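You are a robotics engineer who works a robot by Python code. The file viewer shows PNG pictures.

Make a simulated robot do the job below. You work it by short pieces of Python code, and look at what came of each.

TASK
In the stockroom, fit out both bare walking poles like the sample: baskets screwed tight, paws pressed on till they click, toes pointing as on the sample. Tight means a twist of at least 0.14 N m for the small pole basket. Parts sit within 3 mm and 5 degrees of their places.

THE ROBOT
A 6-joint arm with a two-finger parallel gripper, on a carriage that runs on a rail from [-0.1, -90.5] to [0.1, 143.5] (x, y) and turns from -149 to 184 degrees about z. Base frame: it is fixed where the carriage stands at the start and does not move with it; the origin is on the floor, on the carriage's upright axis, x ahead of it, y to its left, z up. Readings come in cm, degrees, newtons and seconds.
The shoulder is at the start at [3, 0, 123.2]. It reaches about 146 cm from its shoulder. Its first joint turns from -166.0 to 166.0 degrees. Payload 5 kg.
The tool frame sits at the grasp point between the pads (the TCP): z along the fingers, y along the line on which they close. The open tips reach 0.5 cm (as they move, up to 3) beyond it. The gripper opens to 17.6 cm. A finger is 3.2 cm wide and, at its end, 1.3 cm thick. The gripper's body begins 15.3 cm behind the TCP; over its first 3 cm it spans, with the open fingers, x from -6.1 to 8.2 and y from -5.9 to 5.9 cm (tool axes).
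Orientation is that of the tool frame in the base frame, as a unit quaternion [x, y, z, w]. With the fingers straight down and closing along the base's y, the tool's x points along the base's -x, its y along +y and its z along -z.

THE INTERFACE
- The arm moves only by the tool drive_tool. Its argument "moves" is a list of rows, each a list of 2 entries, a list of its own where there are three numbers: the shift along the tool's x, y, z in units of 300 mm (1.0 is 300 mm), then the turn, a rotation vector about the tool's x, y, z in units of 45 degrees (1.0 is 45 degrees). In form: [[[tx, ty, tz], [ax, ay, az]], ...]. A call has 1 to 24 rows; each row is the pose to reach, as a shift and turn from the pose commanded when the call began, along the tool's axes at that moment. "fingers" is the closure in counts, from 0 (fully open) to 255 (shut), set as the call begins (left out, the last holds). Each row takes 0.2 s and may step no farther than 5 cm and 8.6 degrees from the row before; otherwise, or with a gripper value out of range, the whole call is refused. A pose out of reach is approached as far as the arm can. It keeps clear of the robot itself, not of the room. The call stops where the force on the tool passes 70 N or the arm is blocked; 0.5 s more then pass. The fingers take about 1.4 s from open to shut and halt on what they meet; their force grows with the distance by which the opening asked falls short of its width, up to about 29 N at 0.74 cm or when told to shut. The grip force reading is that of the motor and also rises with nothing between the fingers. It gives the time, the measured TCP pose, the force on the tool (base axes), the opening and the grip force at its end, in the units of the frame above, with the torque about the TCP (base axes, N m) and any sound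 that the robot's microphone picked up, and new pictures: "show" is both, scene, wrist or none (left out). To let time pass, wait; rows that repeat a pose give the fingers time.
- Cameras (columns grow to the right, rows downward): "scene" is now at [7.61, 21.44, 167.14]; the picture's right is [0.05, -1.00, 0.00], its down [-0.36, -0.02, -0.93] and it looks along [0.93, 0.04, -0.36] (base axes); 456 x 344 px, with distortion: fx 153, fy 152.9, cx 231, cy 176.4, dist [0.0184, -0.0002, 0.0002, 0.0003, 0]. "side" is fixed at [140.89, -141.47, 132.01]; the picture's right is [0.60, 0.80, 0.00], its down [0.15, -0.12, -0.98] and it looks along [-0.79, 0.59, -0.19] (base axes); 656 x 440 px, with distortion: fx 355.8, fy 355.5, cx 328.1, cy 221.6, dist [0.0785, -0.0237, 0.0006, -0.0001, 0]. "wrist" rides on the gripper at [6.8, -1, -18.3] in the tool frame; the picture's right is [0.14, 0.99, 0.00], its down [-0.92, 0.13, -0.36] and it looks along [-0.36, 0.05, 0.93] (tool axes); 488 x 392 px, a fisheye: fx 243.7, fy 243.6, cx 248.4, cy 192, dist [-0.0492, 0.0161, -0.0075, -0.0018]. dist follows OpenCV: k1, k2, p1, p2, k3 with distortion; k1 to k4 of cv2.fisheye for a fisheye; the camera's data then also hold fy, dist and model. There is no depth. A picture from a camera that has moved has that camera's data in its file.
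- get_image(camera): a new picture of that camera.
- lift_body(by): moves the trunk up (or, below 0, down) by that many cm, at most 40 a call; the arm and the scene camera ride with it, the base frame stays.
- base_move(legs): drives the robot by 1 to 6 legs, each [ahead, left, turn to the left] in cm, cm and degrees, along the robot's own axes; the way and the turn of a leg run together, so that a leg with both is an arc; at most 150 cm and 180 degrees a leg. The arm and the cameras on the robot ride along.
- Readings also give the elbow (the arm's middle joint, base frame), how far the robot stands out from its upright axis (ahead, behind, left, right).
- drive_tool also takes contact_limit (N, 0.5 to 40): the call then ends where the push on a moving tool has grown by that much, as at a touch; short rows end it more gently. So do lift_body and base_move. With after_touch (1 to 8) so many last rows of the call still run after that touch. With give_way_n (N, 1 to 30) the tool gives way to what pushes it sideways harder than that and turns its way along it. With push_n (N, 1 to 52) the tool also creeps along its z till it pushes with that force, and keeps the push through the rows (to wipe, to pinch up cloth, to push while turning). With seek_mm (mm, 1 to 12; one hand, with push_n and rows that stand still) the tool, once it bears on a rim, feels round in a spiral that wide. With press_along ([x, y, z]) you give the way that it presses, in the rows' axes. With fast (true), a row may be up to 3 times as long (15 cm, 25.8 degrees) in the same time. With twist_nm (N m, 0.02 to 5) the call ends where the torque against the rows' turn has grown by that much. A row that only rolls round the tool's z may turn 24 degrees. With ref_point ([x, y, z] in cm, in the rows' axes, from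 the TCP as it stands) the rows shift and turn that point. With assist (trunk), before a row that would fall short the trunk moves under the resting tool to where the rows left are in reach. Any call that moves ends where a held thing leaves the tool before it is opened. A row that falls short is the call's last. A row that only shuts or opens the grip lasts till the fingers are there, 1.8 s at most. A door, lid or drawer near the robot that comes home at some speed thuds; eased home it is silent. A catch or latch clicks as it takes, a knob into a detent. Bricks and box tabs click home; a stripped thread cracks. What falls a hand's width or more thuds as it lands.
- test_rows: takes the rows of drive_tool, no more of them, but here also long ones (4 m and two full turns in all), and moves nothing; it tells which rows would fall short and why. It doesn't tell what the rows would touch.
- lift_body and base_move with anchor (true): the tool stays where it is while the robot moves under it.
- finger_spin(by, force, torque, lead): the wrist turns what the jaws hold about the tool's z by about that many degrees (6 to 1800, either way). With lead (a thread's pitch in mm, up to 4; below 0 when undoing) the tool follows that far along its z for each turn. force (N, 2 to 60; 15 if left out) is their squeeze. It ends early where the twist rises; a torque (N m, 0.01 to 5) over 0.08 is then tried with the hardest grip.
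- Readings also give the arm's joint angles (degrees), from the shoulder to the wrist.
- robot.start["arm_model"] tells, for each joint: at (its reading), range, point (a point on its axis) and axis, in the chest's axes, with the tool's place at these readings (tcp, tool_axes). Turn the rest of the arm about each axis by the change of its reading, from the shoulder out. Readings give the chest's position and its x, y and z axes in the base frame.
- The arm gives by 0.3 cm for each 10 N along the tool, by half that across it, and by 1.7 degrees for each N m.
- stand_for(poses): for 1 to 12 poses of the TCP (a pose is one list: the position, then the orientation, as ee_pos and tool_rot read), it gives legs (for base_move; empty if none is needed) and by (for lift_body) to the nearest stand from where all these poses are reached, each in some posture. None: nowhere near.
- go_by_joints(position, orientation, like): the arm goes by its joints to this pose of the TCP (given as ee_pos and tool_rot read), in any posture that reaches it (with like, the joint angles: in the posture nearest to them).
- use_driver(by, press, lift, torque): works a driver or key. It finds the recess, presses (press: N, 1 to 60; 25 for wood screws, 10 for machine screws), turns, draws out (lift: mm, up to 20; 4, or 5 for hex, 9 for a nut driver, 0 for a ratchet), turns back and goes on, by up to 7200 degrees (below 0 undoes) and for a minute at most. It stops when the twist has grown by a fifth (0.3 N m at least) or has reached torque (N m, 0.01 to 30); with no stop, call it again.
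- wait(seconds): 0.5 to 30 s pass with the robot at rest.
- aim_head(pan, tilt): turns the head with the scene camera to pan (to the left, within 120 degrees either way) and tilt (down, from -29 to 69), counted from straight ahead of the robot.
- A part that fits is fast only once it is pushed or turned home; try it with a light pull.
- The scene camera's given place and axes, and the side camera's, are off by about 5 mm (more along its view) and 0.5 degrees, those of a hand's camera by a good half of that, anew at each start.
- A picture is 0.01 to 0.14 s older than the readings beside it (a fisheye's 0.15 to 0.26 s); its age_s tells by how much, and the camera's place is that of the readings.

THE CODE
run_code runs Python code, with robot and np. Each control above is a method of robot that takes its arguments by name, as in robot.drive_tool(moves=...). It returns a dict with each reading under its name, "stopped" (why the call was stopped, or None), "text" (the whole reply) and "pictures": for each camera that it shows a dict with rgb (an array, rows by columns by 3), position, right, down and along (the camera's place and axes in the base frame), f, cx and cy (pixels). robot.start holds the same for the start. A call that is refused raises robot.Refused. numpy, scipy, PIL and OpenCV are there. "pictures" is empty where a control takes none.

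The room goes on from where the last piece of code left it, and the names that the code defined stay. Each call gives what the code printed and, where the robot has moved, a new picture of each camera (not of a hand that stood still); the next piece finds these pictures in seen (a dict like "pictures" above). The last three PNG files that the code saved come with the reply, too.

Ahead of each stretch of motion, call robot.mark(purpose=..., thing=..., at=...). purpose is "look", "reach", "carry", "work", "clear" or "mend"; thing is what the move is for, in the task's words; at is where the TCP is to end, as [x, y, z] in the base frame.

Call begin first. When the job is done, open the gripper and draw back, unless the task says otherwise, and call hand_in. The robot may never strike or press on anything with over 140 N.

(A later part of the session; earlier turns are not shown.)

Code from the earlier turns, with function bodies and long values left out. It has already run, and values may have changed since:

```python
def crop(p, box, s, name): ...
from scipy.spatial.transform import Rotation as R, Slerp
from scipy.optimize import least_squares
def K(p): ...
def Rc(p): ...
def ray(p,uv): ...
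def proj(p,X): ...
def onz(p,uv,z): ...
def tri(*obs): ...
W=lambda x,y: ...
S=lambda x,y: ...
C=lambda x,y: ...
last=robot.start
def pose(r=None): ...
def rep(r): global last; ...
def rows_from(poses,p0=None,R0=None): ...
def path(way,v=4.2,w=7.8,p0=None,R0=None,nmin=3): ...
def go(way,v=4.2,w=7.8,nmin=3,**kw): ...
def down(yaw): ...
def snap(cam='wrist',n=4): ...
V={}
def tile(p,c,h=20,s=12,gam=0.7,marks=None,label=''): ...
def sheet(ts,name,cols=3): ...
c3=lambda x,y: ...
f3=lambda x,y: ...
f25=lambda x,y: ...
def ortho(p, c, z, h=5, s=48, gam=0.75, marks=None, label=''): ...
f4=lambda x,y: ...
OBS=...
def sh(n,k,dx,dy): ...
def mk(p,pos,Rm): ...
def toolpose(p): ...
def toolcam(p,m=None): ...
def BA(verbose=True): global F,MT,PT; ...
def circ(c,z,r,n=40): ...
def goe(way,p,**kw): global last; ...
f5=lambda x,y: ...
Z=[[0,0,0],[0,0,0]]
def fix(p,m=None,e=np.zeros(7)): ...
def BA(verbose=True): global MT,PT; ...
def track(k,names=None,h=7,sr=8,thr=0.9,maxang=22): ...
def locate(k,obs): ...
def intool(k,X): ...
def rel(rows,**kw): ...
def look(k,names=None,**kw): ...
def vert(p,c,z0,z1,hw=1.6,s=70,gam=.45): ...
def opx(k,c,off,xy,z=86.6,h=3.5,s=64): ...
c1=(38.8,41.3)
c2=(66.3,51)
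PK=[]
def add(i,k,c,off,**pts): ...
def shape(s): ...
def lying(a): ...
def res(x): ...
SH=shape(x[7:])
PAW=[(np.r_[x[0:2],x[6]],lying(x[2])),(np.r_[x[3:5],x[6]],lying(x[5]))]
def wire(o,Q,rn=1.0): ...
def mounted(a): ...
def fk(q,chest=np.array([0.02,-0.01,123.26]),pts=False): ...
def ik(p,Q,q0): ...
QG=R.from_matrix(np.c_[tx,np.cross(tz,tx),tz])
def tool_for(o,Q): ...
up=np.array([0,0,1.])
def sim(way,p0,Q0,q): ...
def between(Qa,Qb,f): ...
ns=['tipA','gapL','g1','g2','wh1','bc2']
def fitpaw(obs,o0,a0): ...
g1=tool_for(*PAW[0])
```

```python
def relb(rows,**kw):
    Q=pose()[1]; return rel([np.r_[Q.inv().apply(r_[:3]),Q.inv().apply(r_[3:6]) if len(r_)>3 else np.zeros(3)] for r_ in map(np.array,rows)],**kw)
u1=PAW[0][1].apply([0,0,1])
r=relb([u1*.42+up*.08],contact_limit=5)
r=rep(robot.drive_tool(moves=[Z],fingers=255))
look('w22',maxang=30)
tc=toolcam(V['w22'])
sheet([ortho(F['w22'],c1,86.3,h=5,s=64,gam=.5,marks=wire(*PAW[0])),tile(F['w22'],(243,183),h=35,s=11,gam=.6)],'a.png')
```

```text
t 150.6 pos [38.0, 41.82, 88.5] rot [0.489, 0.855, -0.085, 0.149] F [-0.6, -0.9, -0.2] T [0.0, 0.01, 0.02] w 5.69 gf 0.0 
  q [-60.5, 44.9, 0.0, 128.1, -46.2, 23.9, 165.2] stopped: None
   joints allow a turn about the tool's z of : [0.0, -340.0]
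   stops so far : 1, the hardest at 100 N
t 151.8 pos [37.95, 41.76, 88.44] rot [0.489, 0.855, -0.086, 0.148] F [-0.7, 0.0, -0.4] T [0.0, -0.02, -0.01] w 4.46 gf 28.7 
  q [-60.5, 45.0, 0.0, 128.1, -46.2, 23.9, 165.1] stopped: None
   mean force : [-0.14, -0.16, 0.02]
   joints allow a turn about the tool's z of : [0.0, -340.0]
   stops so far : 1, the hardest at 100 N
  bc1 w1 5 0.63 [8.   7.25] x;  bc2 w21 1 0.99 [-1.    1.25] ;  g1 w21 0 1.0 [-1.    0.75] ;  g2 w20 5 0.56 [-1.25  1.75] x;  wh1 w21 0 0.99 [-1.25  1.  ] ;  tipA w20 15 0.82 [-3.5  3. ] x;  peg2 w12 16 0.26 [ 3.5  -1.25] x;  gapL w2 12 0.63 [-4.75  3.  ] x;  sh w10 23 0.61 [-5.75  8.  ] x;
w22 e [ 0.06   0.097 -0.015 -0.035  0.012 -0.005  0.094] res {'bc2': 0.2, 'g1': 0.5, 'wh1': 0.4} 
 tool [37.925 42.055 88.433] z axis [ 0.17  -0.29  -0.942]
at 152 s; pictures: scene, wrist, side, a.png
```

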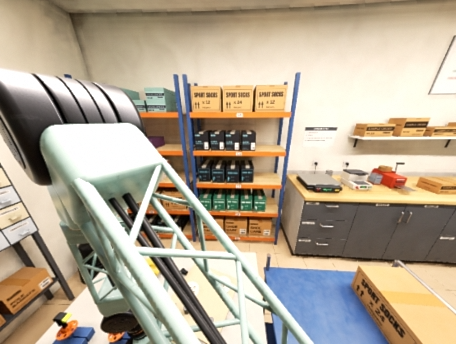

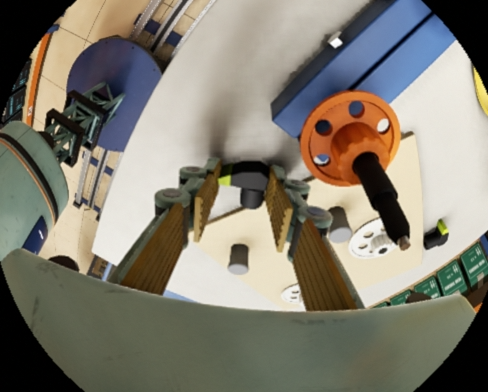

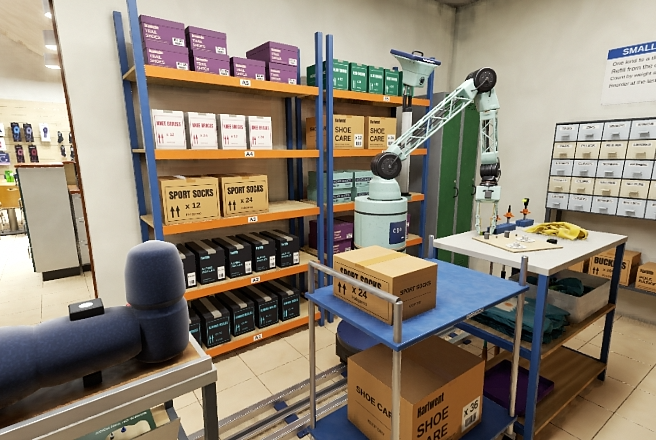

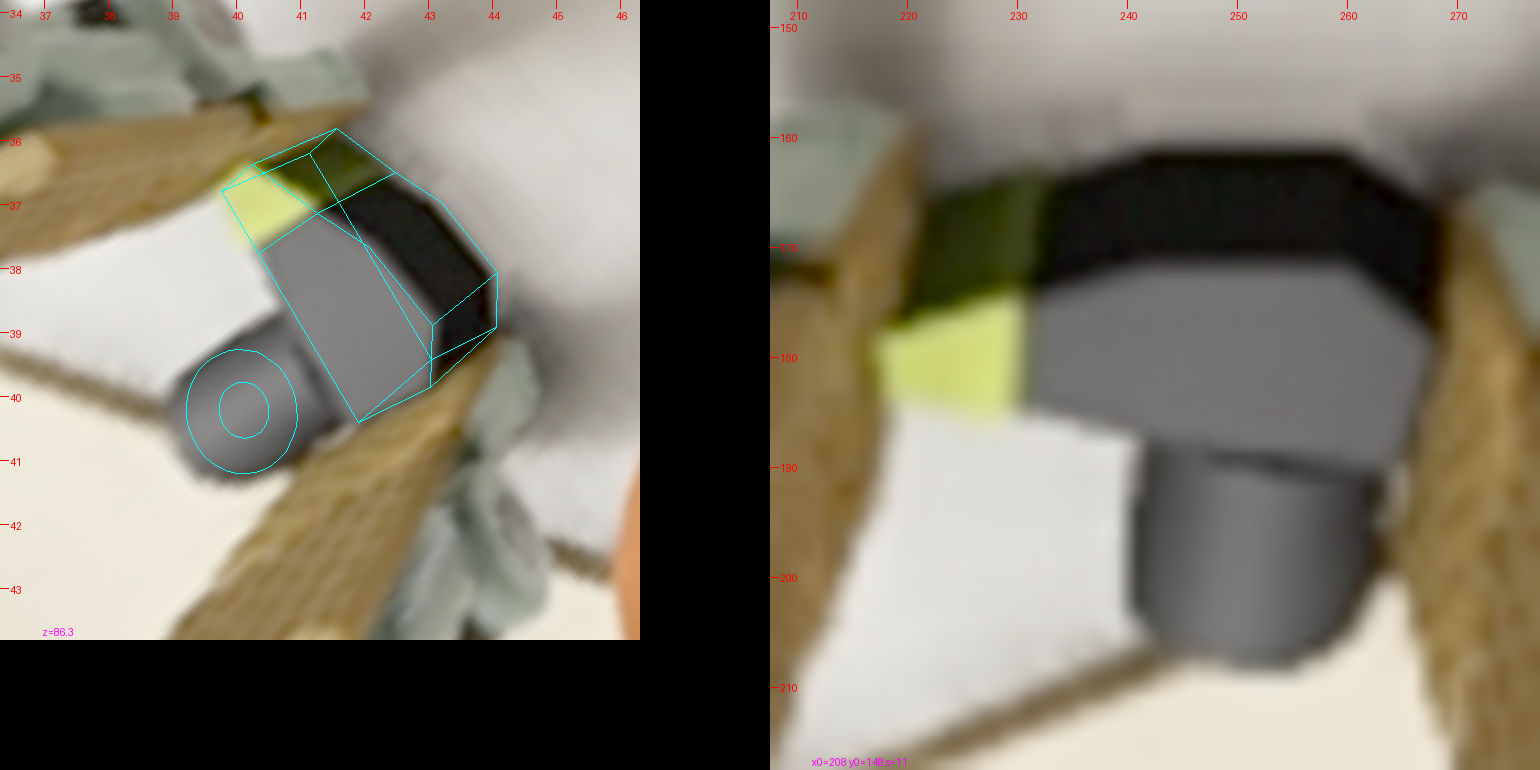

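```python
def inhand(k,picks,o0,Q0,so=(.3,.3,.15),sr=(3,3,3)):
    tc=toolcam(V[k])
    def res(x): return np.concatenate([(proj(tc,o0+x[:3]+(R.from_rotvec(np.radians(x[3:]))*Q0).apply(SH[n]))-uv)/.7 for n,uv in picks.items()]+[x[:3]/so,x[3:]/sr])
    s=least_squares(res,np.zeros(6),loss='soft_l1'); print('d',s.x,'res',s.fun[:-6].round(1))
    return o0+s.x[:3],R.from_rotvec(np.radians(s.x[3:]))*Q0
t,Q=F['w22']['tool']; oT,QT=Q.inv().apply(PAW[0][0]-t),Q.inv()*PAW[0][1]; print(oT,np.degrees((QT*QG).as_rotvec()))
pk22=dict(P1=(263.5,191),P2=(268.2,178.7),P3=(260,171.6),P4=(241.5,171.6),P5=(230.6,174),P6=(217,178),P7=(218,184),P8=(229.5,186),Q3=(260,161),Q4=(242,161),Q5=(232.7,163))
oT,QT=inhand('w22',pk22,oT,QT,sr=(.4,.4,1.)); print(oT,np.degrees((QT*QG).as_rotvec()))
QT=QG.inv()
def tool_at(o,Qp): Qt=Qp*QT.inv(); return np.array(o)-Qt.apply(oT),Qt
A=np.array([38.27,51.39]);B=np.array([38.36,65.39])
mA=tool_at([*A,100.4],mounted(0)); print(mA[0])
def boxd(X,lo,hi): return np.linalg.norm(np.maximum(0,np.maximum(np.array(lo)-X,X-np.array(hi))),axis=1).min()
OB=np.vstack([np.vstack([circ(c,92.8,2.8),circ(c,99.3,.4),circ(c,97,.5)]) for c in (A,B)])
def clear(ps,OB=OB): return [round(min(boxd(Q.inv().apply(OB-p),[-2,-7,-15.3],[2,7,3]),boxd(Q.inv().apply(OB-p),[-6.1,-7,-30],[8.2,7,-15.3])),1) for p,Q in ps]
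p,Q=pose()
ps=path([(p+[.9,-1.2,10],between(Q,mA[1],.03)),([42,43,106],between(Q,mA[1],.45)),(mA[0]+up*1.8,mA[1]),mA])
print(np.array(clear(ps))); t=robot.test_rows(moves=rows_from(ps+[(mA[0]-up*4.5,mA[1])])); print(t['text'])
if 'every row' in t['text']:
    robot.mark(purpose='carry',thing='paw',at=(mA[0]-up*3.4).tolist())
    r=rep(robot.drive_tool(moves=rows_from(ps+ps[-1:]*2)))
    V['w23']=snap(); F['w23']=fix(V['w23']); V['s23']=snap('side'); V['c23']=snap('scene'); tc=toolcam(V['w23'])
    POLE=((94.5,1.3),(92.6,2.8),(97,.52),(98.9,.37),(99.2,.2))
    sheet([tile(F['w23'],(250,215),h=64,s=6,gam=.6,marks=[proj(F['w23'],circ(A,z,rr)) for z,rr in POLE]+[proj(tc,l) for l in wire(oT,QT)]),tile(F['w23'],(250,215),h=64,s=6,gam=.6)],'a.png')
    sheet([tile(V['s23'],(497,208),h=20,s=14),tile(V['c23'],(152,320),h=20,s=14)],'b.png')
```

```text
[-2.367  1.048  3.963] [-0.087 -0.332  0.023]
d [-0.036 -0.079 -0.075  0.061 -0.195  0.184] res [ 0.7 -1.7 -0.9  0.7 -1.   2.3 -0.6  1.8  0.2  2.   0.   0.1  0.1 -0.4
  1.2 -0.9 -0.6 -0.8  0.9 -1.2  0.4 -0.5]
[-2.403  0.969  3.888] [-0.026 -0.527  0.207]
[ 41.102  50.421 103.988]
[2.3 3.8 5.5 6.3 7.  6.7 6.3 6.  5.6 5.  4.7 4.4 3.9 3.5 3.4 3.5 3.4 1.8]
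every row is in reach
t 156.0 pos [40.8, 50.49, 103.93] rot [0.0, 0.821, 0.0, -0.57] F [-0.6, -0.4, 0.3] T [-0.02, -0.01, -0.03] w 4.46 gf 28.7 
  q [-36.2, 58.3, 0.0, 90.7, 33.7, 95.2, 17.8] stopped: None
   mean force : [0.79, -0.07, -0.58]
   joints allow a turn about the tool's z of : [150.0, -190.0]
   stops so far : 1, the hardest at 100 N
at 156 s; pictures: scene, wrist, side, a.png, b.png
```

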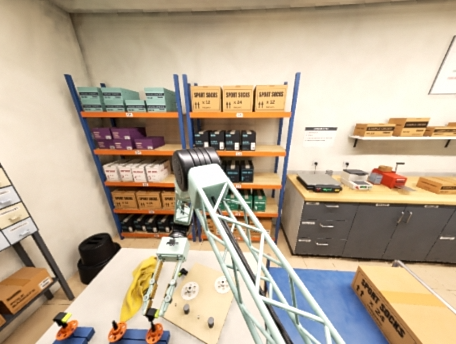

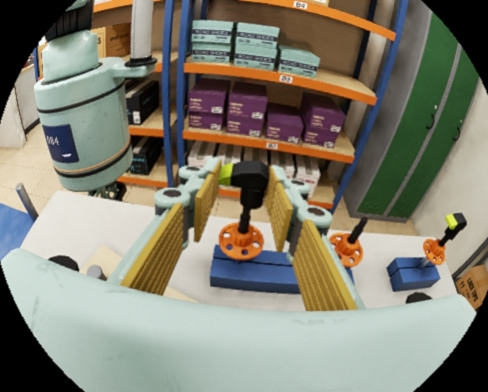

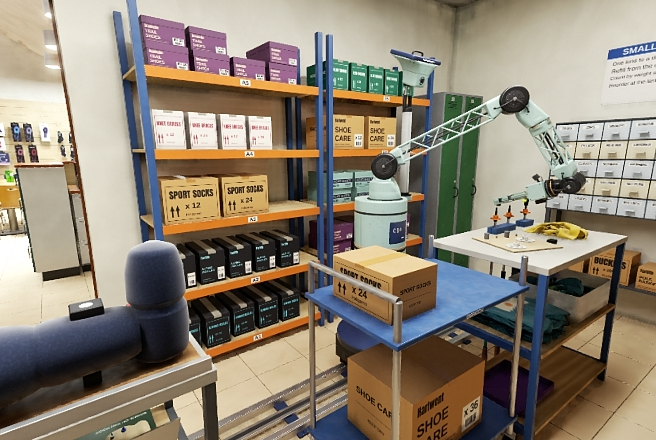

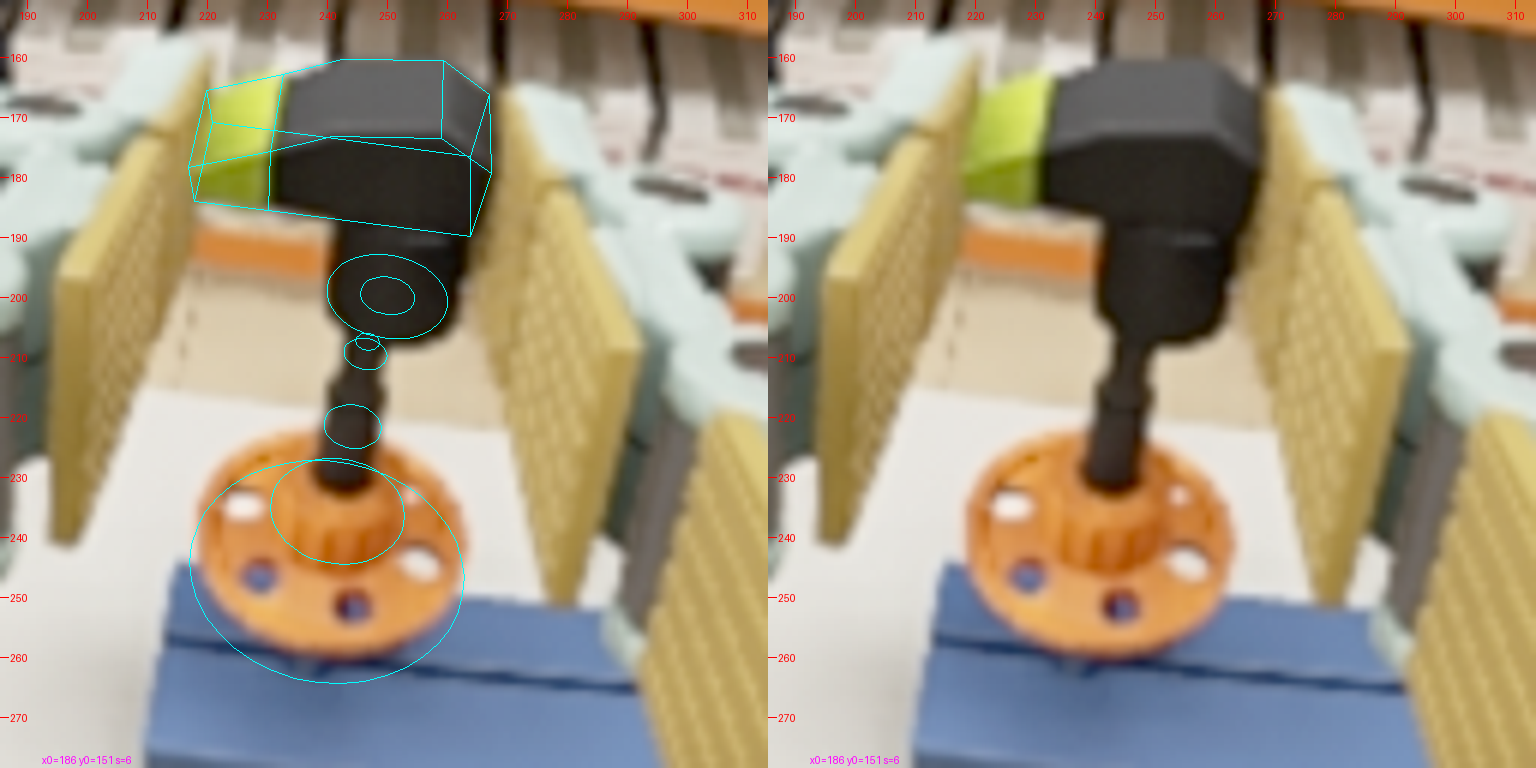

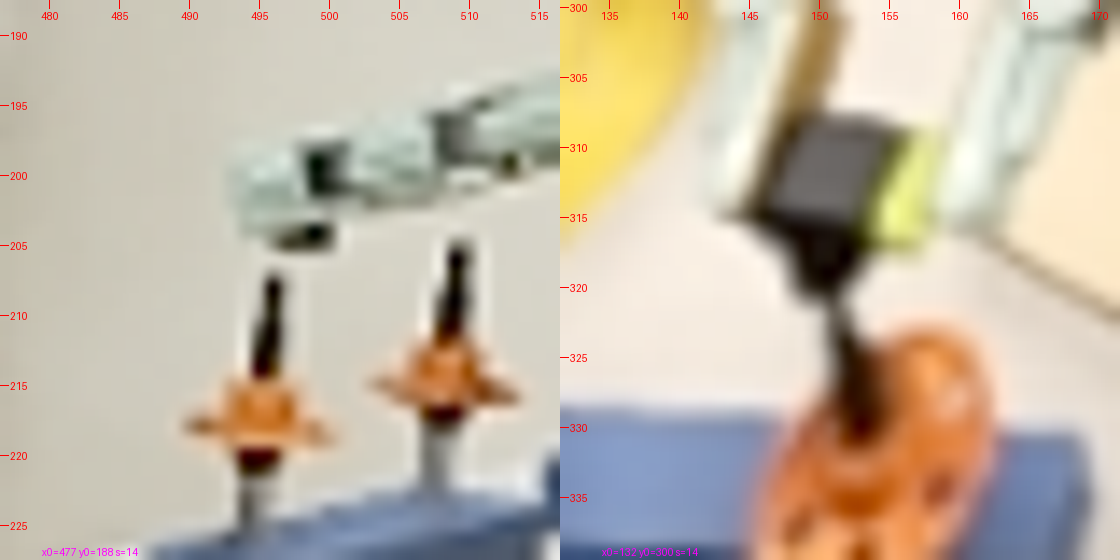

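```python
def rowc(p,y,x0,x1):
    g=(p['rgb'][y,x0:x1+1].astype(float).mean(1)/255); return g
np.set_printoptions(linewidth=200)
print(np.arange(491,504))
for y in range(201,215): print(y,(rowc(V['s23'],y,491,503)*100).round().astype(int))
def shifted(p,X,uv):
    q=dict(p); d=np.mean(np.array(uv)-proj(p,X).reshape(-1,2),0); q['cx']=p['cx']+d[0]; q['cy']=p['cy']+d[1]; return q
for k in('s23','c23'):
    p=V[k]; u0=proj(p,[*A,100]); print(k,u0,'per cm x,y,z',[proj(p,np.r_[A,100]+e)-u0 for e in np.eye(3)])
p=F['w23']; u0=proj(p,[*A,100]); print(u0,[proj(p,np.r_[A,100]+e)-u0 for e in np.eye(3)])
sheet([tile(F['w23'],(355,240),h=32,s=9,gam=.6,marks=[proj(F['w23'],circ(B,z,rr)) for z,rr in POLE]),tile(F['w23'],(440,240),h=32,s=9,gam=.6,marks=[proj(F['w23'],circ(PT['sh'],z,rr)) for z,rr in POLE[:2]]+[proj(F['w23'],l) for l in wire(np.array([38.36,84.43,96.95]),mounted(0))])],'a.png')
```

```text
[491 492 493 494 495 496 497 498 499 500 501 502 503]
201 [70 72 66 63 53 52 52 62  6  7 19 32 39]
202 [71 72 66 58 55 54 51 55 42 38 48 51 33]
203 [71 72 72 61 65 61 60 61 63 52 66 66 65]
204 [71 71 73 59 55 45 32 17  0 19 79 79 78]
205 [71 71 73 71 73 43 14 13 12 31 78 76 76]
206 [71 72 73 73 78 78 74 73 72 73 77 75 75]
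207 [71 72 73 74 73 45 64 78 75 75 74 74 74]
208 [72 72 73 76 64  1 47 76 73 74 74 74 74]
209 [72 72 73 77 60  2 55 78 73 73 73 74 74]
210 [72 72 73 79 50  5 58 78 73 73 73 73 73]
211 [72 73 74 80 24  1 52 77 73 73 73 73 73]
212 [72 72 74 81 10  1 54 77 73 73 73 73 73]
213 [72 72 75 83  2  7 59 76 72 72 72 72 73]
214 [72 73 73 73  4 13 63 75 72 72 72 73 72]
s23 [496.733 209.705] per cm x,y,z [array([1.801, 0.23 ]), array([ 0.98 , -0.174]), array([ 0.17 , -1.786])]
c23 [148.812 323.246] per cm x,y,z [array([ 1.59 , -3.639]), array([-2.837, -0.12 ]), array([-0.53 , -1.758])]
[247.768 201.882] [array([-0.519,  7.193]), array([9.952, 1.245]), array([ 1.298, -7.345])]
at 156 s; pictures: a.png
```

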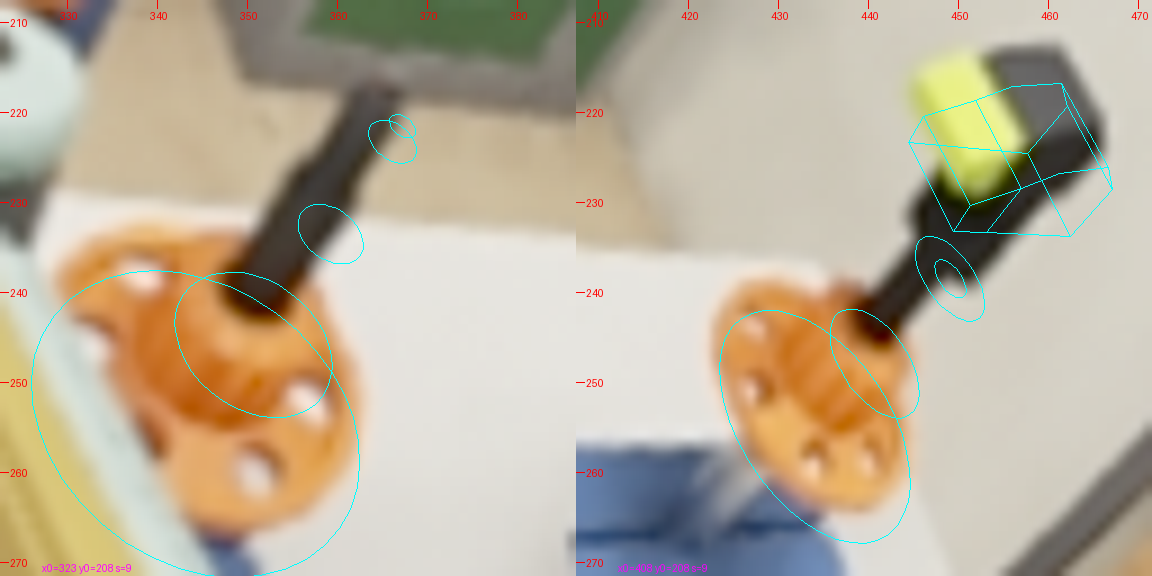

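```python
r=relb([[-.4,-.17,-.1],[-.65,-.27,-.3],[-.65,-.27,-.35],[-.65,-.27,-.35]],contact_limit=5)
def mlook(k,c,sc,cc):
    V['w'+k]=snap(); F['w'+k]=fix(V['w'+k]); V['s'+k]=snap('side'); V['c'+k]=snap('scene')
    sheet([tile(F['w'+k],(248,212),h=56,s=6,gam=.6),tile(V['s'+k],sc,h=16,s=12),tile(V['c'+k],cc,h=16,s=12)],'a.png')
    print('   ',np.arange(sc[0]-6,sc[0]+7))
    for y in range(sc[1]-6,sc[1]+7): print(y,(rowc(V['s'+k],y,sc[0]-6,sc[0]+6)*100).round().astype(int))
mlook('24',A,(497,208),(152,320))
```

```text
t 156.9 pos [40.34, 50.37, 103.81] rot [0.0, 0.822, -0.001, -0.569] F [-0.2, 0.4, -0.1] T [0.0, 0.02, 0.02] w 4.46 gf 28.5 
  q [-36.3, 58.1, 0.0, 91.8, 33.7, 94.5, 17.4] stopped: None
   joints allow a turn about the tool's z of : [150.0, -190.0]
   stops so far : 1, the hardest at 100 N
    [491 492 493 494 495 496 497 498 499 500 501 502 503]
202 [69 62 55 54 52 58 27 19 38 32 31 33 34]
203 [71 67 66 55 57 58 51 57 55 42 40 50 64]
204 [72 68 67 63 60 47 33  7 54 75 81 80 79]
205 [71 70 63 55  7  0  0  4 68 78 76 75 75]
206 [71 72 75 75 50 39 40 53 76 76 74 74 75]
207 [71 73 73 77 77 51 69 80 75 74 75 74 74]
208 [72 73 73 76 65  2 47 76 74 74 74 74 74]
209 [72 72 73 78 60  2 55 78 73 73 73 74 74]
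210 [72 73 73 79 50  4 58 78 73 73 73 73 74]
211 [72 72 74 80 23  1 51 77 73 73 73 73 73]
212 [72 73 74 82 10  1 54 77 73 73 73 72 72]
213 [72 72 74 82  2  7 59 76 72 72 72 72 73]
214 [72 72 72 70  3 13 63 75 72 72 72 73 73]
at 157 s; pictures: scene, wrist, side
```

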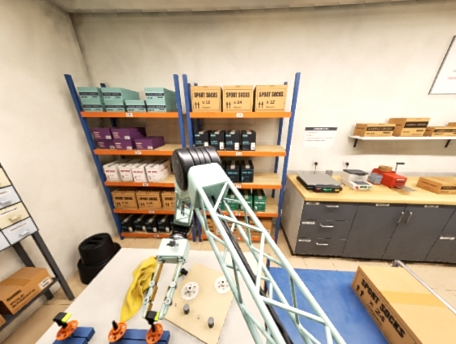

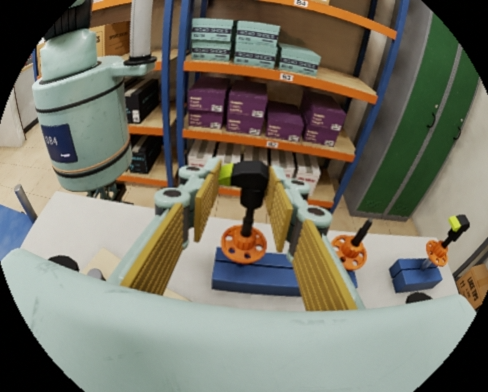

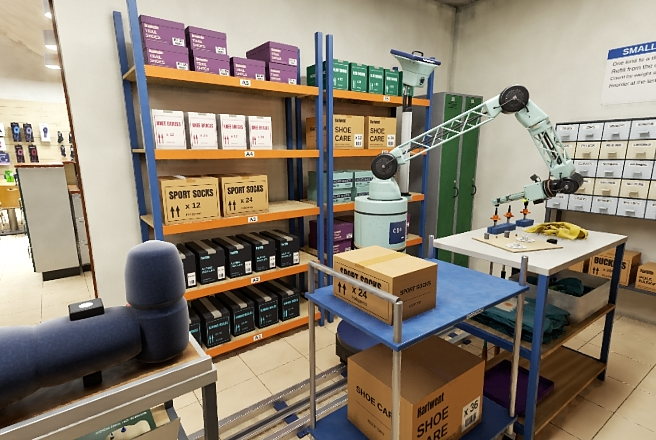

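```python
def polefit(k,c,disc,hub,shd):
    p=F[k]; q=shifted(p,[[*c,92.6],[*c,94.5],[*c,97]],[disc,hub,shd]); return q
def edges(p,y,x0,x1):
    g=p['rgb'][y,x0:x1+1].astype(float).mean(1); i=int(np.argmin(g)); lo=np.percentile(g[max(0,i-2):i+3],50)
    out=[]
    for st in(-1,1):
        j=i
        while 0<j<len(g)-1 and g[j]<lo+45: j+=st
        hi=g[min(len(g)-1,max(0,j+2*st))]; th=(lo+hi)/2; j=i
        while 0<j<len(g)-1 and g[j]<th: j+=st
        out.append(x0+j-st*(g[j]-th)/(g[j]-g[j-st]+1e-9))
    return round((out[0]+out[1])/2,2),round(out[1]-out[0],1)
for k in('w23','w24'): print(k,[(y,*map(float,edges(V[k],y,234,266))) for y in (196,200,202,210,212,214,218,221)])
sheet([tile(V['w24'],(248,212),h=56,s=6,gam=.6),tile(V['s24'],(497,208),h=16,s=12),tile(V['c24'],(152,320),h=16,s=12)],'a.png')
```

```text
w23 [(196, 251.99, 24.2), (200, 251.16, 22.8), (202, 251.03, 22.5), (210, 246.23, 7.7), (212, 245.73, 7.6), (214, 244.96, 8.9), (218, 244.88, 10.2), (221, 244.13, 9.9)]
w24 [(196, 252.05, 24.4), (200, 251.05, 22.6), (202, 251.03, 22.4), (210, 249.88, 8.1), (212, 249.55, 8.2), (214, 249.18, 7.9), (218, 247.91, 10.0), (221, 247.8, 10.4)]
at 157 s; pictures: none, as the robot has not moved
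```

```python
def mlook(k,c,sc,cc,tab=False):
    V['w'+k]=snap(); F['w'+k]=fix(V['w'+k]); V['s'+k]=snap('side'); V['c'+k]=snap('scene')
    sheet([tile(F['w'+k],(248,205),h=50,s=5,gam=.6),tile(V['s'+k],sc,h=20,s=12),tile(V['c'+k],cc,h=20,s=12)],'a.png')
    if tab:
        print('   ',np.arange(sc[0]-6,sc[0]+7))
        for y in range(sc[1]-6,sc[1]+7): print(y,(rowc(V['s'+k],y,sc[0]-6,sc[0]+6)*100).round().astype(int))
r=relb([[0,.04,-z] for z in np.arange(.3,3.4,.3)],contact_limit=5)
mlook('25',A,(497,208),(152,320),True)
```

```text
t 159.8 pos [40.19, 50.41, 100.89] rot [0.004, 0.821, -0.003, -0.571] F [0.1, 1.4, 0.6] T [-0.33, -0.01, -0.19] w 4.46 gf 28.2 
  q [-36.4, 60.1, 0.0, 91.3, 33.8, 93.2, 17.0] stopped: stopped in row 11: the force on the tool changed by as much as was asked; the commanded pose now lies on the row's line, as far along as the tool got
   joints allow a turn about the tool's z of : [150.0, -180.0]
   heard : snap
   stops so far : 1, the hardest at 100 N
   stopped in row 11 : the force on the tool changed by as much as was asked; the commanded pose now lies on the row's line, as far along as the tool got
    [491 492 493 494 495 496 497 498 499 500 501 502 503]
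202 [70 71 72 73 73 75 79 81 72 74 72 75 76]
203 [70 72 74 77 74 62 53 41 23 75 77 74 70]
204 [75 80 74 69 72 36  4 10 66 74 59 49 46]
205 [65 67 73 79 77 42  4 13 39 61 54 56 56]
206 [65 62 57 56 59 45  9 12 19 42 46 51 46]
207 [65 59 60 56 53 50 14  9 47 37 42 45 33]
208 [69 67 59 47 61 59 71 66 54 36 44 58 75]
209 [71 68 67 58 52 42 27 28 66 78 77 76 76]
210 [72 70 71 35  0  0  0 39 79 75 74 73 74]
211 [72 74 78 68 13  0 38 73 76 73 73 73 73]
212 [72 72 75 85  8  0 56 79 73 73 73 73 73]
213 [72 72 75 84  2  4 59 76 72 73 72 73 73]
214 [72 73 73 72  3 12 64 75 72 72 72 73 72]
at 160 s; pictures: scene, wrist, side, a.png
```

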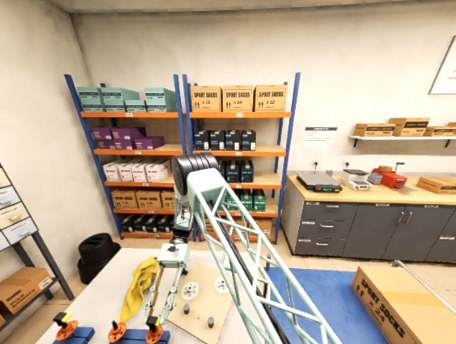

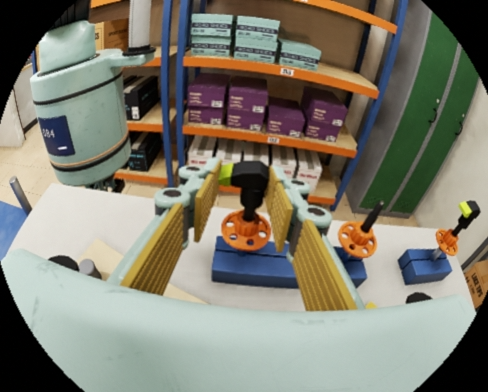

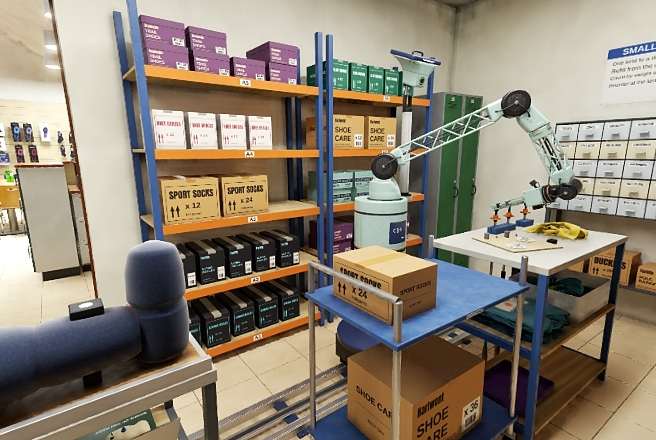

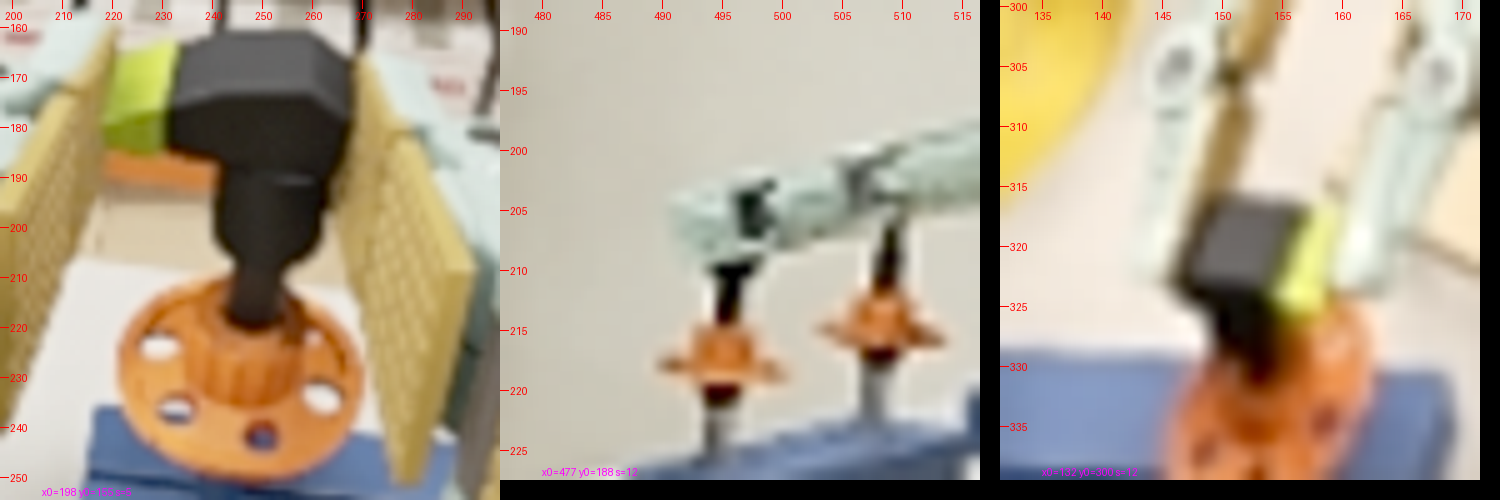

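```python
robot.mark(purpose='work',thing='paw',at=[40.2,50.4,100.8])
r=relb([[0,0,-.15],[0,0,-.3],[0,0,-.3],[0,0,-.3]],contact_limit=20)
dz=.3 if not r['stopped'] else 0
r=relb([[0,0,dz],[0,0,dz+.1],[0,0,dz+.2],[0,0,dz+.2],[0,0,dz+.2]])
mlook('26',A,(497,208),(152,320))
```

```text
t 160.7 pos [40.19, 50.41, 100.87] rot [0.003, 0.82, -0.004, -0.573] F [-1.1, 4.4, 10.9] T [-0.22, 0.24, -0.09] w 4.46 gf 28.4 
  q [-36.4, 60.3, 0.0, 91.1, 33.8, 93.5, 17.0] stopped: None
   mean force : [-0.24, 4.48, 10.3]
   joints allow a turn about the tool's z of : [150.0, -180.0]
   stops so far : 1, the hardest at 100 N
t 161.8 pos [40.19, 50.41, 100.9] rot [0.004, 0.822, -0.002, -0.569] F [0.4, -1.2, -9.2] T [-0.21, -0.15, -0.15] w 4.46 gf 28.3 
  q [-36.4, 59.9, 0.0, 91.5, 33.7, 92.9, 17.0] stopped: None
   mean force : [0.37, 0.82, -8.12]
   joints allow a turn about the tool's z of : [150.0, -180.0]
   stops so far : 1, the hardest at 100 N
at 162 s; pictures: scene, wrist, side, a.png
```

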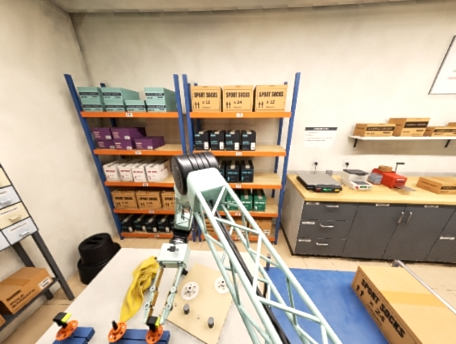

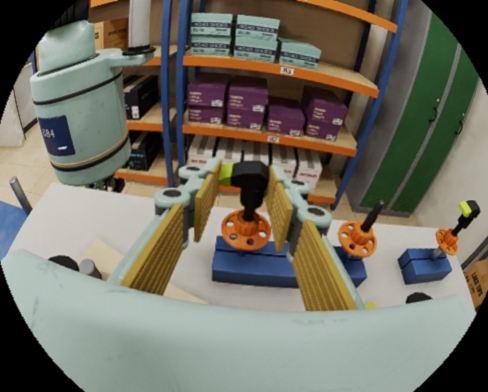

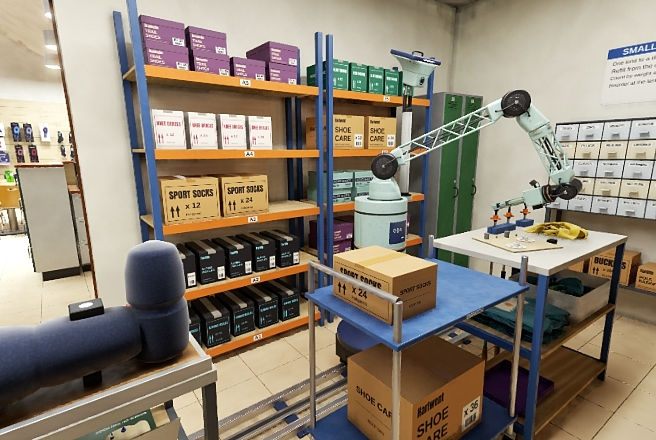

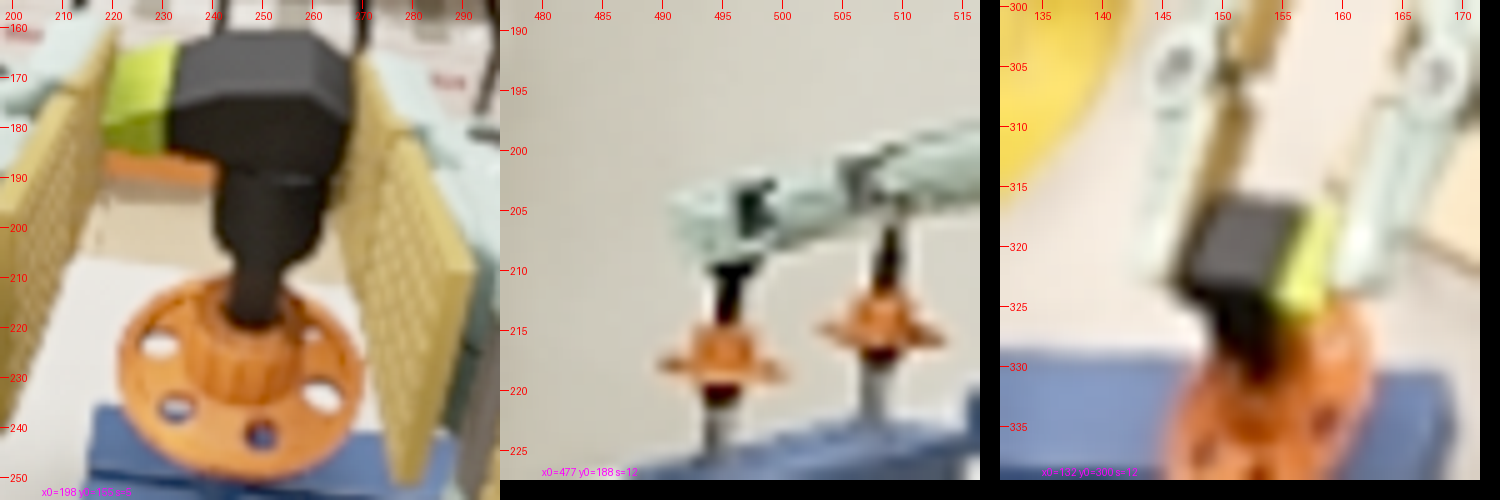

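```python
robot.mark(purpose='clear',thing='paw',at=[45.5,50.4,102.8])
r=relb([[0,0,-.2],[0,0,-.2]],fingers=172)
PAW[1]=(np.r_[PAW[1][0][:2],85.58],PAW[1][1])
g2=tool_at(*PAW[1]); print(g2[0])
p,Q=pose()
way=[(p+[5,0,1.8],between(Q,g2[1],.02)),([58,51.5,102],between(Q,g2[1],.55)),(g2[0]+[-.5,0,7],between(Q,g2[1],.97)),(g2[0]+up*3.3,g2[1])]
_=sim(way,p,Q,last['joint angles'])
ps=path(way); t=robot.test_rows(moves=rows_from(ps+[g2])); print(t['text'])
if 'every row' in t['text'] and r['gripper_width']>5.4:
    robot.mark(purpose='reach',thing='second paw',at=g2[0].tolist())
    r=rep(robot.drive_tool(moves=rows_from(ps+ps[-1:])))
    look('w27',maxang=30); V['s27']=snap('side'); V['c27']=snap('scene')
    sheet([ortho(F['w27'],c2,86.5,h=5,s=64,gam=.5,marks=wire(*PAW[1])),tile(F['w27'],(245,170),h=45,s=7,gam=.6)],'a.png')
    sheet([tile(V['s27'],(510,210),h=25,s=12),tile(V['c27'],(108,300),h=60,s=6)],'b.png')
```

```text
t 162.7 pos [40.24, 50.4, 100.87] rot [0.0, 0.821, 0.001, -0.571] F [-0.2, 0.1, -0.4] T [-0.03, 0.03, 0.0] w 5.74 gf 0.0 
  q [-36.3, 60.1, 0.0, 91.3, 33.8, 93.1, 16.4] stopped: None
   joints allow a turn about the tool's z of : [150.0, -180.0]
   stops so far : 1, the hardest at 100 N
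[67.091 53.029 88.412]
[ 41.7  50.4 101.5] [-36.  60.   0.  90.  34.  94.  18.] 0.0 elbow [ 51.  34. 152.]
[ 44.7  50.4 102.6] [-34.  60.   0.  87.  33.  96.  20.] 0.0 elbow [ 51.  33. 152.]
[ 47.1  50.4 102.7] [-33.  59.   0.  86.  33.  95.  26.] 0.0 elbow [ 52.  32. 152.]
[ 48.9  50.5 102.6] [-32.  58.   0.  86.  34.  92.  33.] 0.0 elbow [ 52.  31. 154.]
[ 50.5  50.5 102.6] [-31.  57.   0.  86.  34.  89.  40.] 0.0 elbow [ 52.  30. 155.]
[ 51.8  50.7 102.6] [-31.  56.   0.  87.  34.  85.  46.] 0.0 elbow [ 51.  29. 156.]
[ 53.   50.8 102.5] [-31.  54.   0.  88.  33.  81.  53.] 0.0 elbow [ 50.  28. 158.]
[ 54.1  50.9 102.4] [-31.  53.   0.  89.  32.  78.  60.] 0.0 elbow [ 50.  28. 159.]
[ 55.1  51.1 102.3] [-31.  51.   0.  90.  31.  74.  67.] 0.0 elbow [ 49.  28. 160.]
[ 56.1  51.2 102.2] [-32.  50.   0.  90.  30.  71.  75.] 0.0 elbow [ 48.  28. 161.]
[ 57.2  51.4 102.1] [-33.  49.   0.  90.  27.  68.  83.] 0.0 elbow [ 47.  28. 162.]
[ 58.4  51.6 101.9] [-33.  49.   0.  90.  25.  65.  92.] 0.0 elbow [ 46.  28. 163.]
[ 59.7  51.8 101.7] [-34.  48.   0.  90.  21.  63. 101.] 0.0 elbow [ 46.  29. 163.]
[ 61.   52.  101.2] [-35.  48.   0.  88.  18.  62. 110.] 0.0 elbow [ 45.  30. 163.]
[ 62.2  52.3 100.6] [-37.  49.   0.  87.  13.  61. 120.] 0.0 elbow [ 45.  31. 163.]
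[63.5 52.5 99.7] [-38.  50.   0.  85.   9.  61. 130.] 0.0 elbow [ 45.  32. 162.]
[64.6 52.8 98.7] [-39.  51.   0.  83.   5.  61. 140.] 0.0 elbow [ 45.  34. 161.]
[65.6 52.9 97.4] [-40.  53.   0.  81.   0.  62. 149.] 0.0 elbow [ 45.  35. 159.]
[66.4 53.  95.8] [-41.  55.   0.  79.  -4.  64. 159.] 0.0 elbow [ 45.  37. 157.]
[66.9 53.  93.3] [-42.  57.   0.  78.  -6.  64. 164.] 0.0 elbow [ 46.  38. 155.]
[67.1 53.  91.7] [-42.  58.   0.  77.  -7.  64. 166.] 0.0 elbow [ 46.  39. 153.]
every row is in reach
t 167.5 pos [67.04, 52.93, 91.83] rot [0.851, 0.495, -0.151, 0.089] F [0.2, 0.5, -1.5] T [-0.03, -0.01, 0.03] w 5.74 gf 0.0 
  q [-42.1, 58.5, 0.0, 76.8, -6.9, 64.1, 165.9] stopped: None
   joints allow a turn about the tool's z of : [0.0, -330.0]
   stops so far : 1, the hardest at 100 N
at 168 s; pictures: scene, wrist, side, a.png, b.png
```

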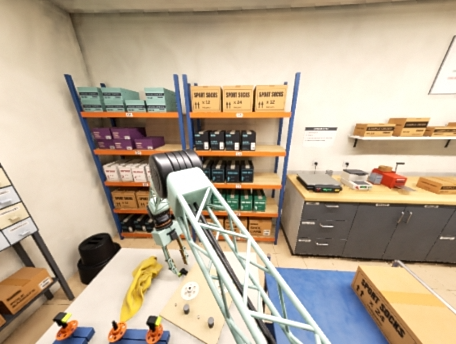

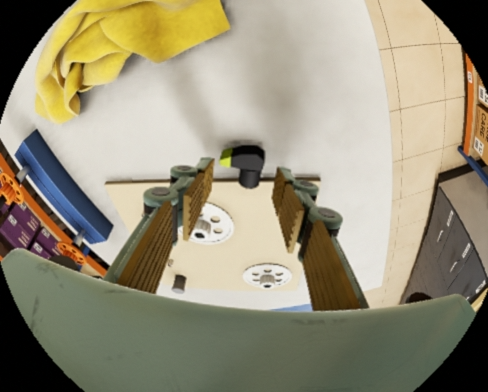

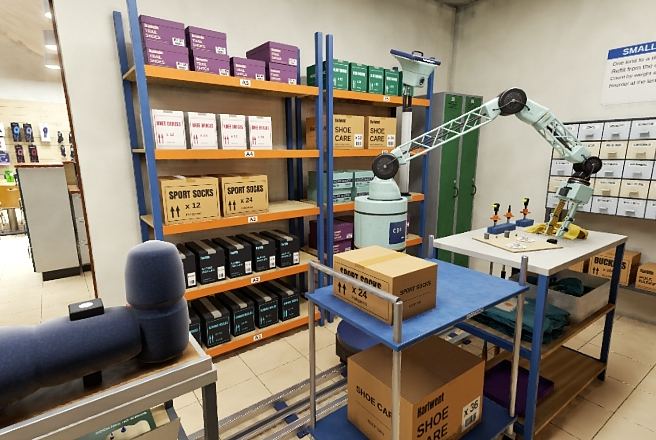

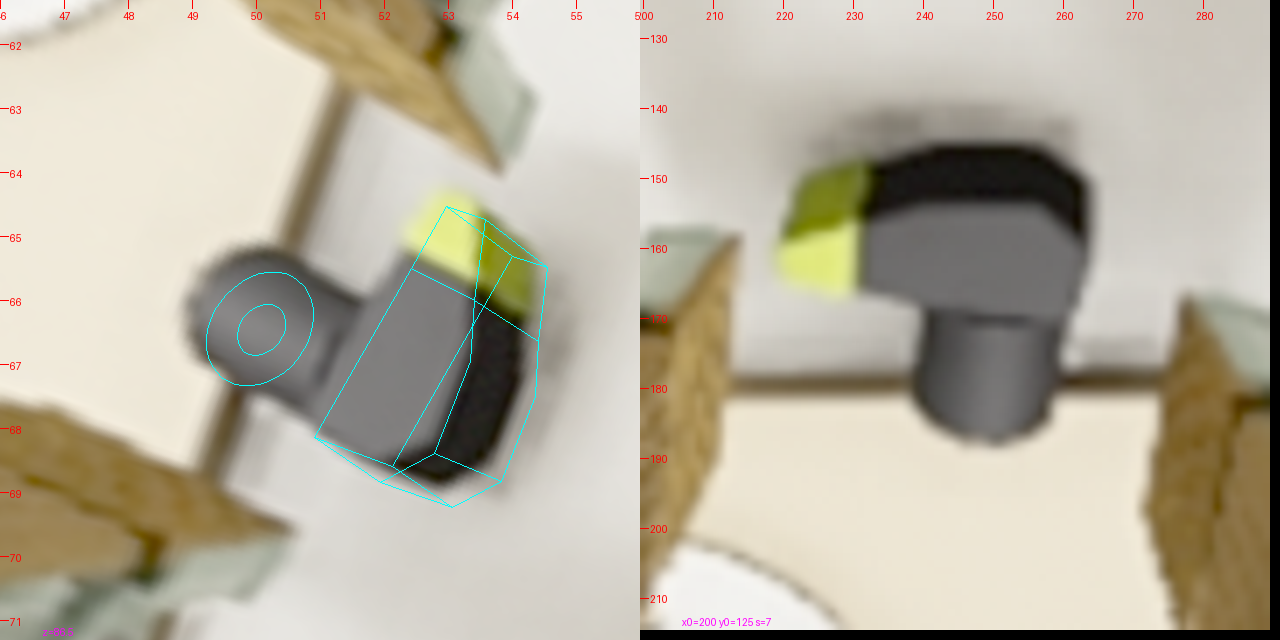

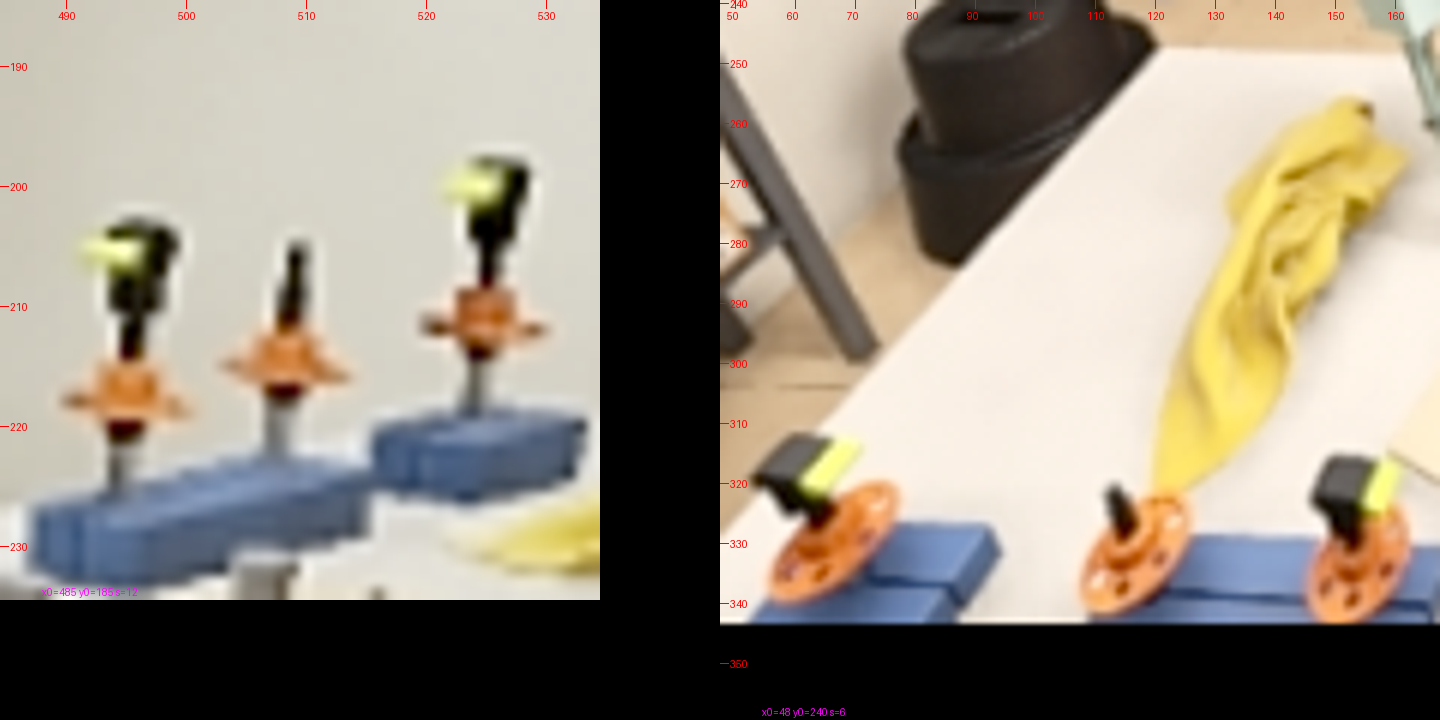

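```python
pk=dict(P1=(260.3,170.8),P2=(263.7,159.5),P3=(257,153.5),P4=(240.5,153.5),P5=(230.7,155.7),P6=(218.7,159.7),P7=(219.7,165),P8=(229.8,166.7),Q3=(257,144.8),Q4=(241,145),Q5=(232.6,147))
PAW[1]=fitpaw([('w27',n,uv) for n,uv in pk.items()],PAW[1][0],60)
g2=tool_at(PAW[1][0],lying(60.3)); g2=(np.r_[g2[0][:2],88.55],g2[1]); print(g2[0])
r=goe([g2],F['w27'],v=1.5,contact_limit=5)
V['w28']=snap()
sheet([tile(V['w28'],(243,183),h=35,s=9,gam=.6,marks=[proj(tc,l) for l in wire(oT,QT)]),tile(V['w22'],(243,183),h=35,s=9,gam=.6,marks=[proj(tc,l) for l in wire(oT,QT)])],'a.png')
```

```text
[65.882 49.354 85.612 60.395] 0.6041109662420606
[66.818 52.951 88.55 ]
t 169.3 pos [66.79, 53.05, 88.66] rot [0.851, 0.495, -0.15, 0.089] F [0.1, -0.4, 0.4] T [0.01, 0.02, -0.01] w 5.74 gf 0.0 
  q [-42.2, 60.2, 0.0, 77.3, -7.0, 61.9, 166.2] stopped: None
   joints allow a turn about the tool's z of : [0.0, -330.0]
   stops so far : 1, the hardest at 100 N
at 169 s; pictures: scene, wrist, side, a.png
```

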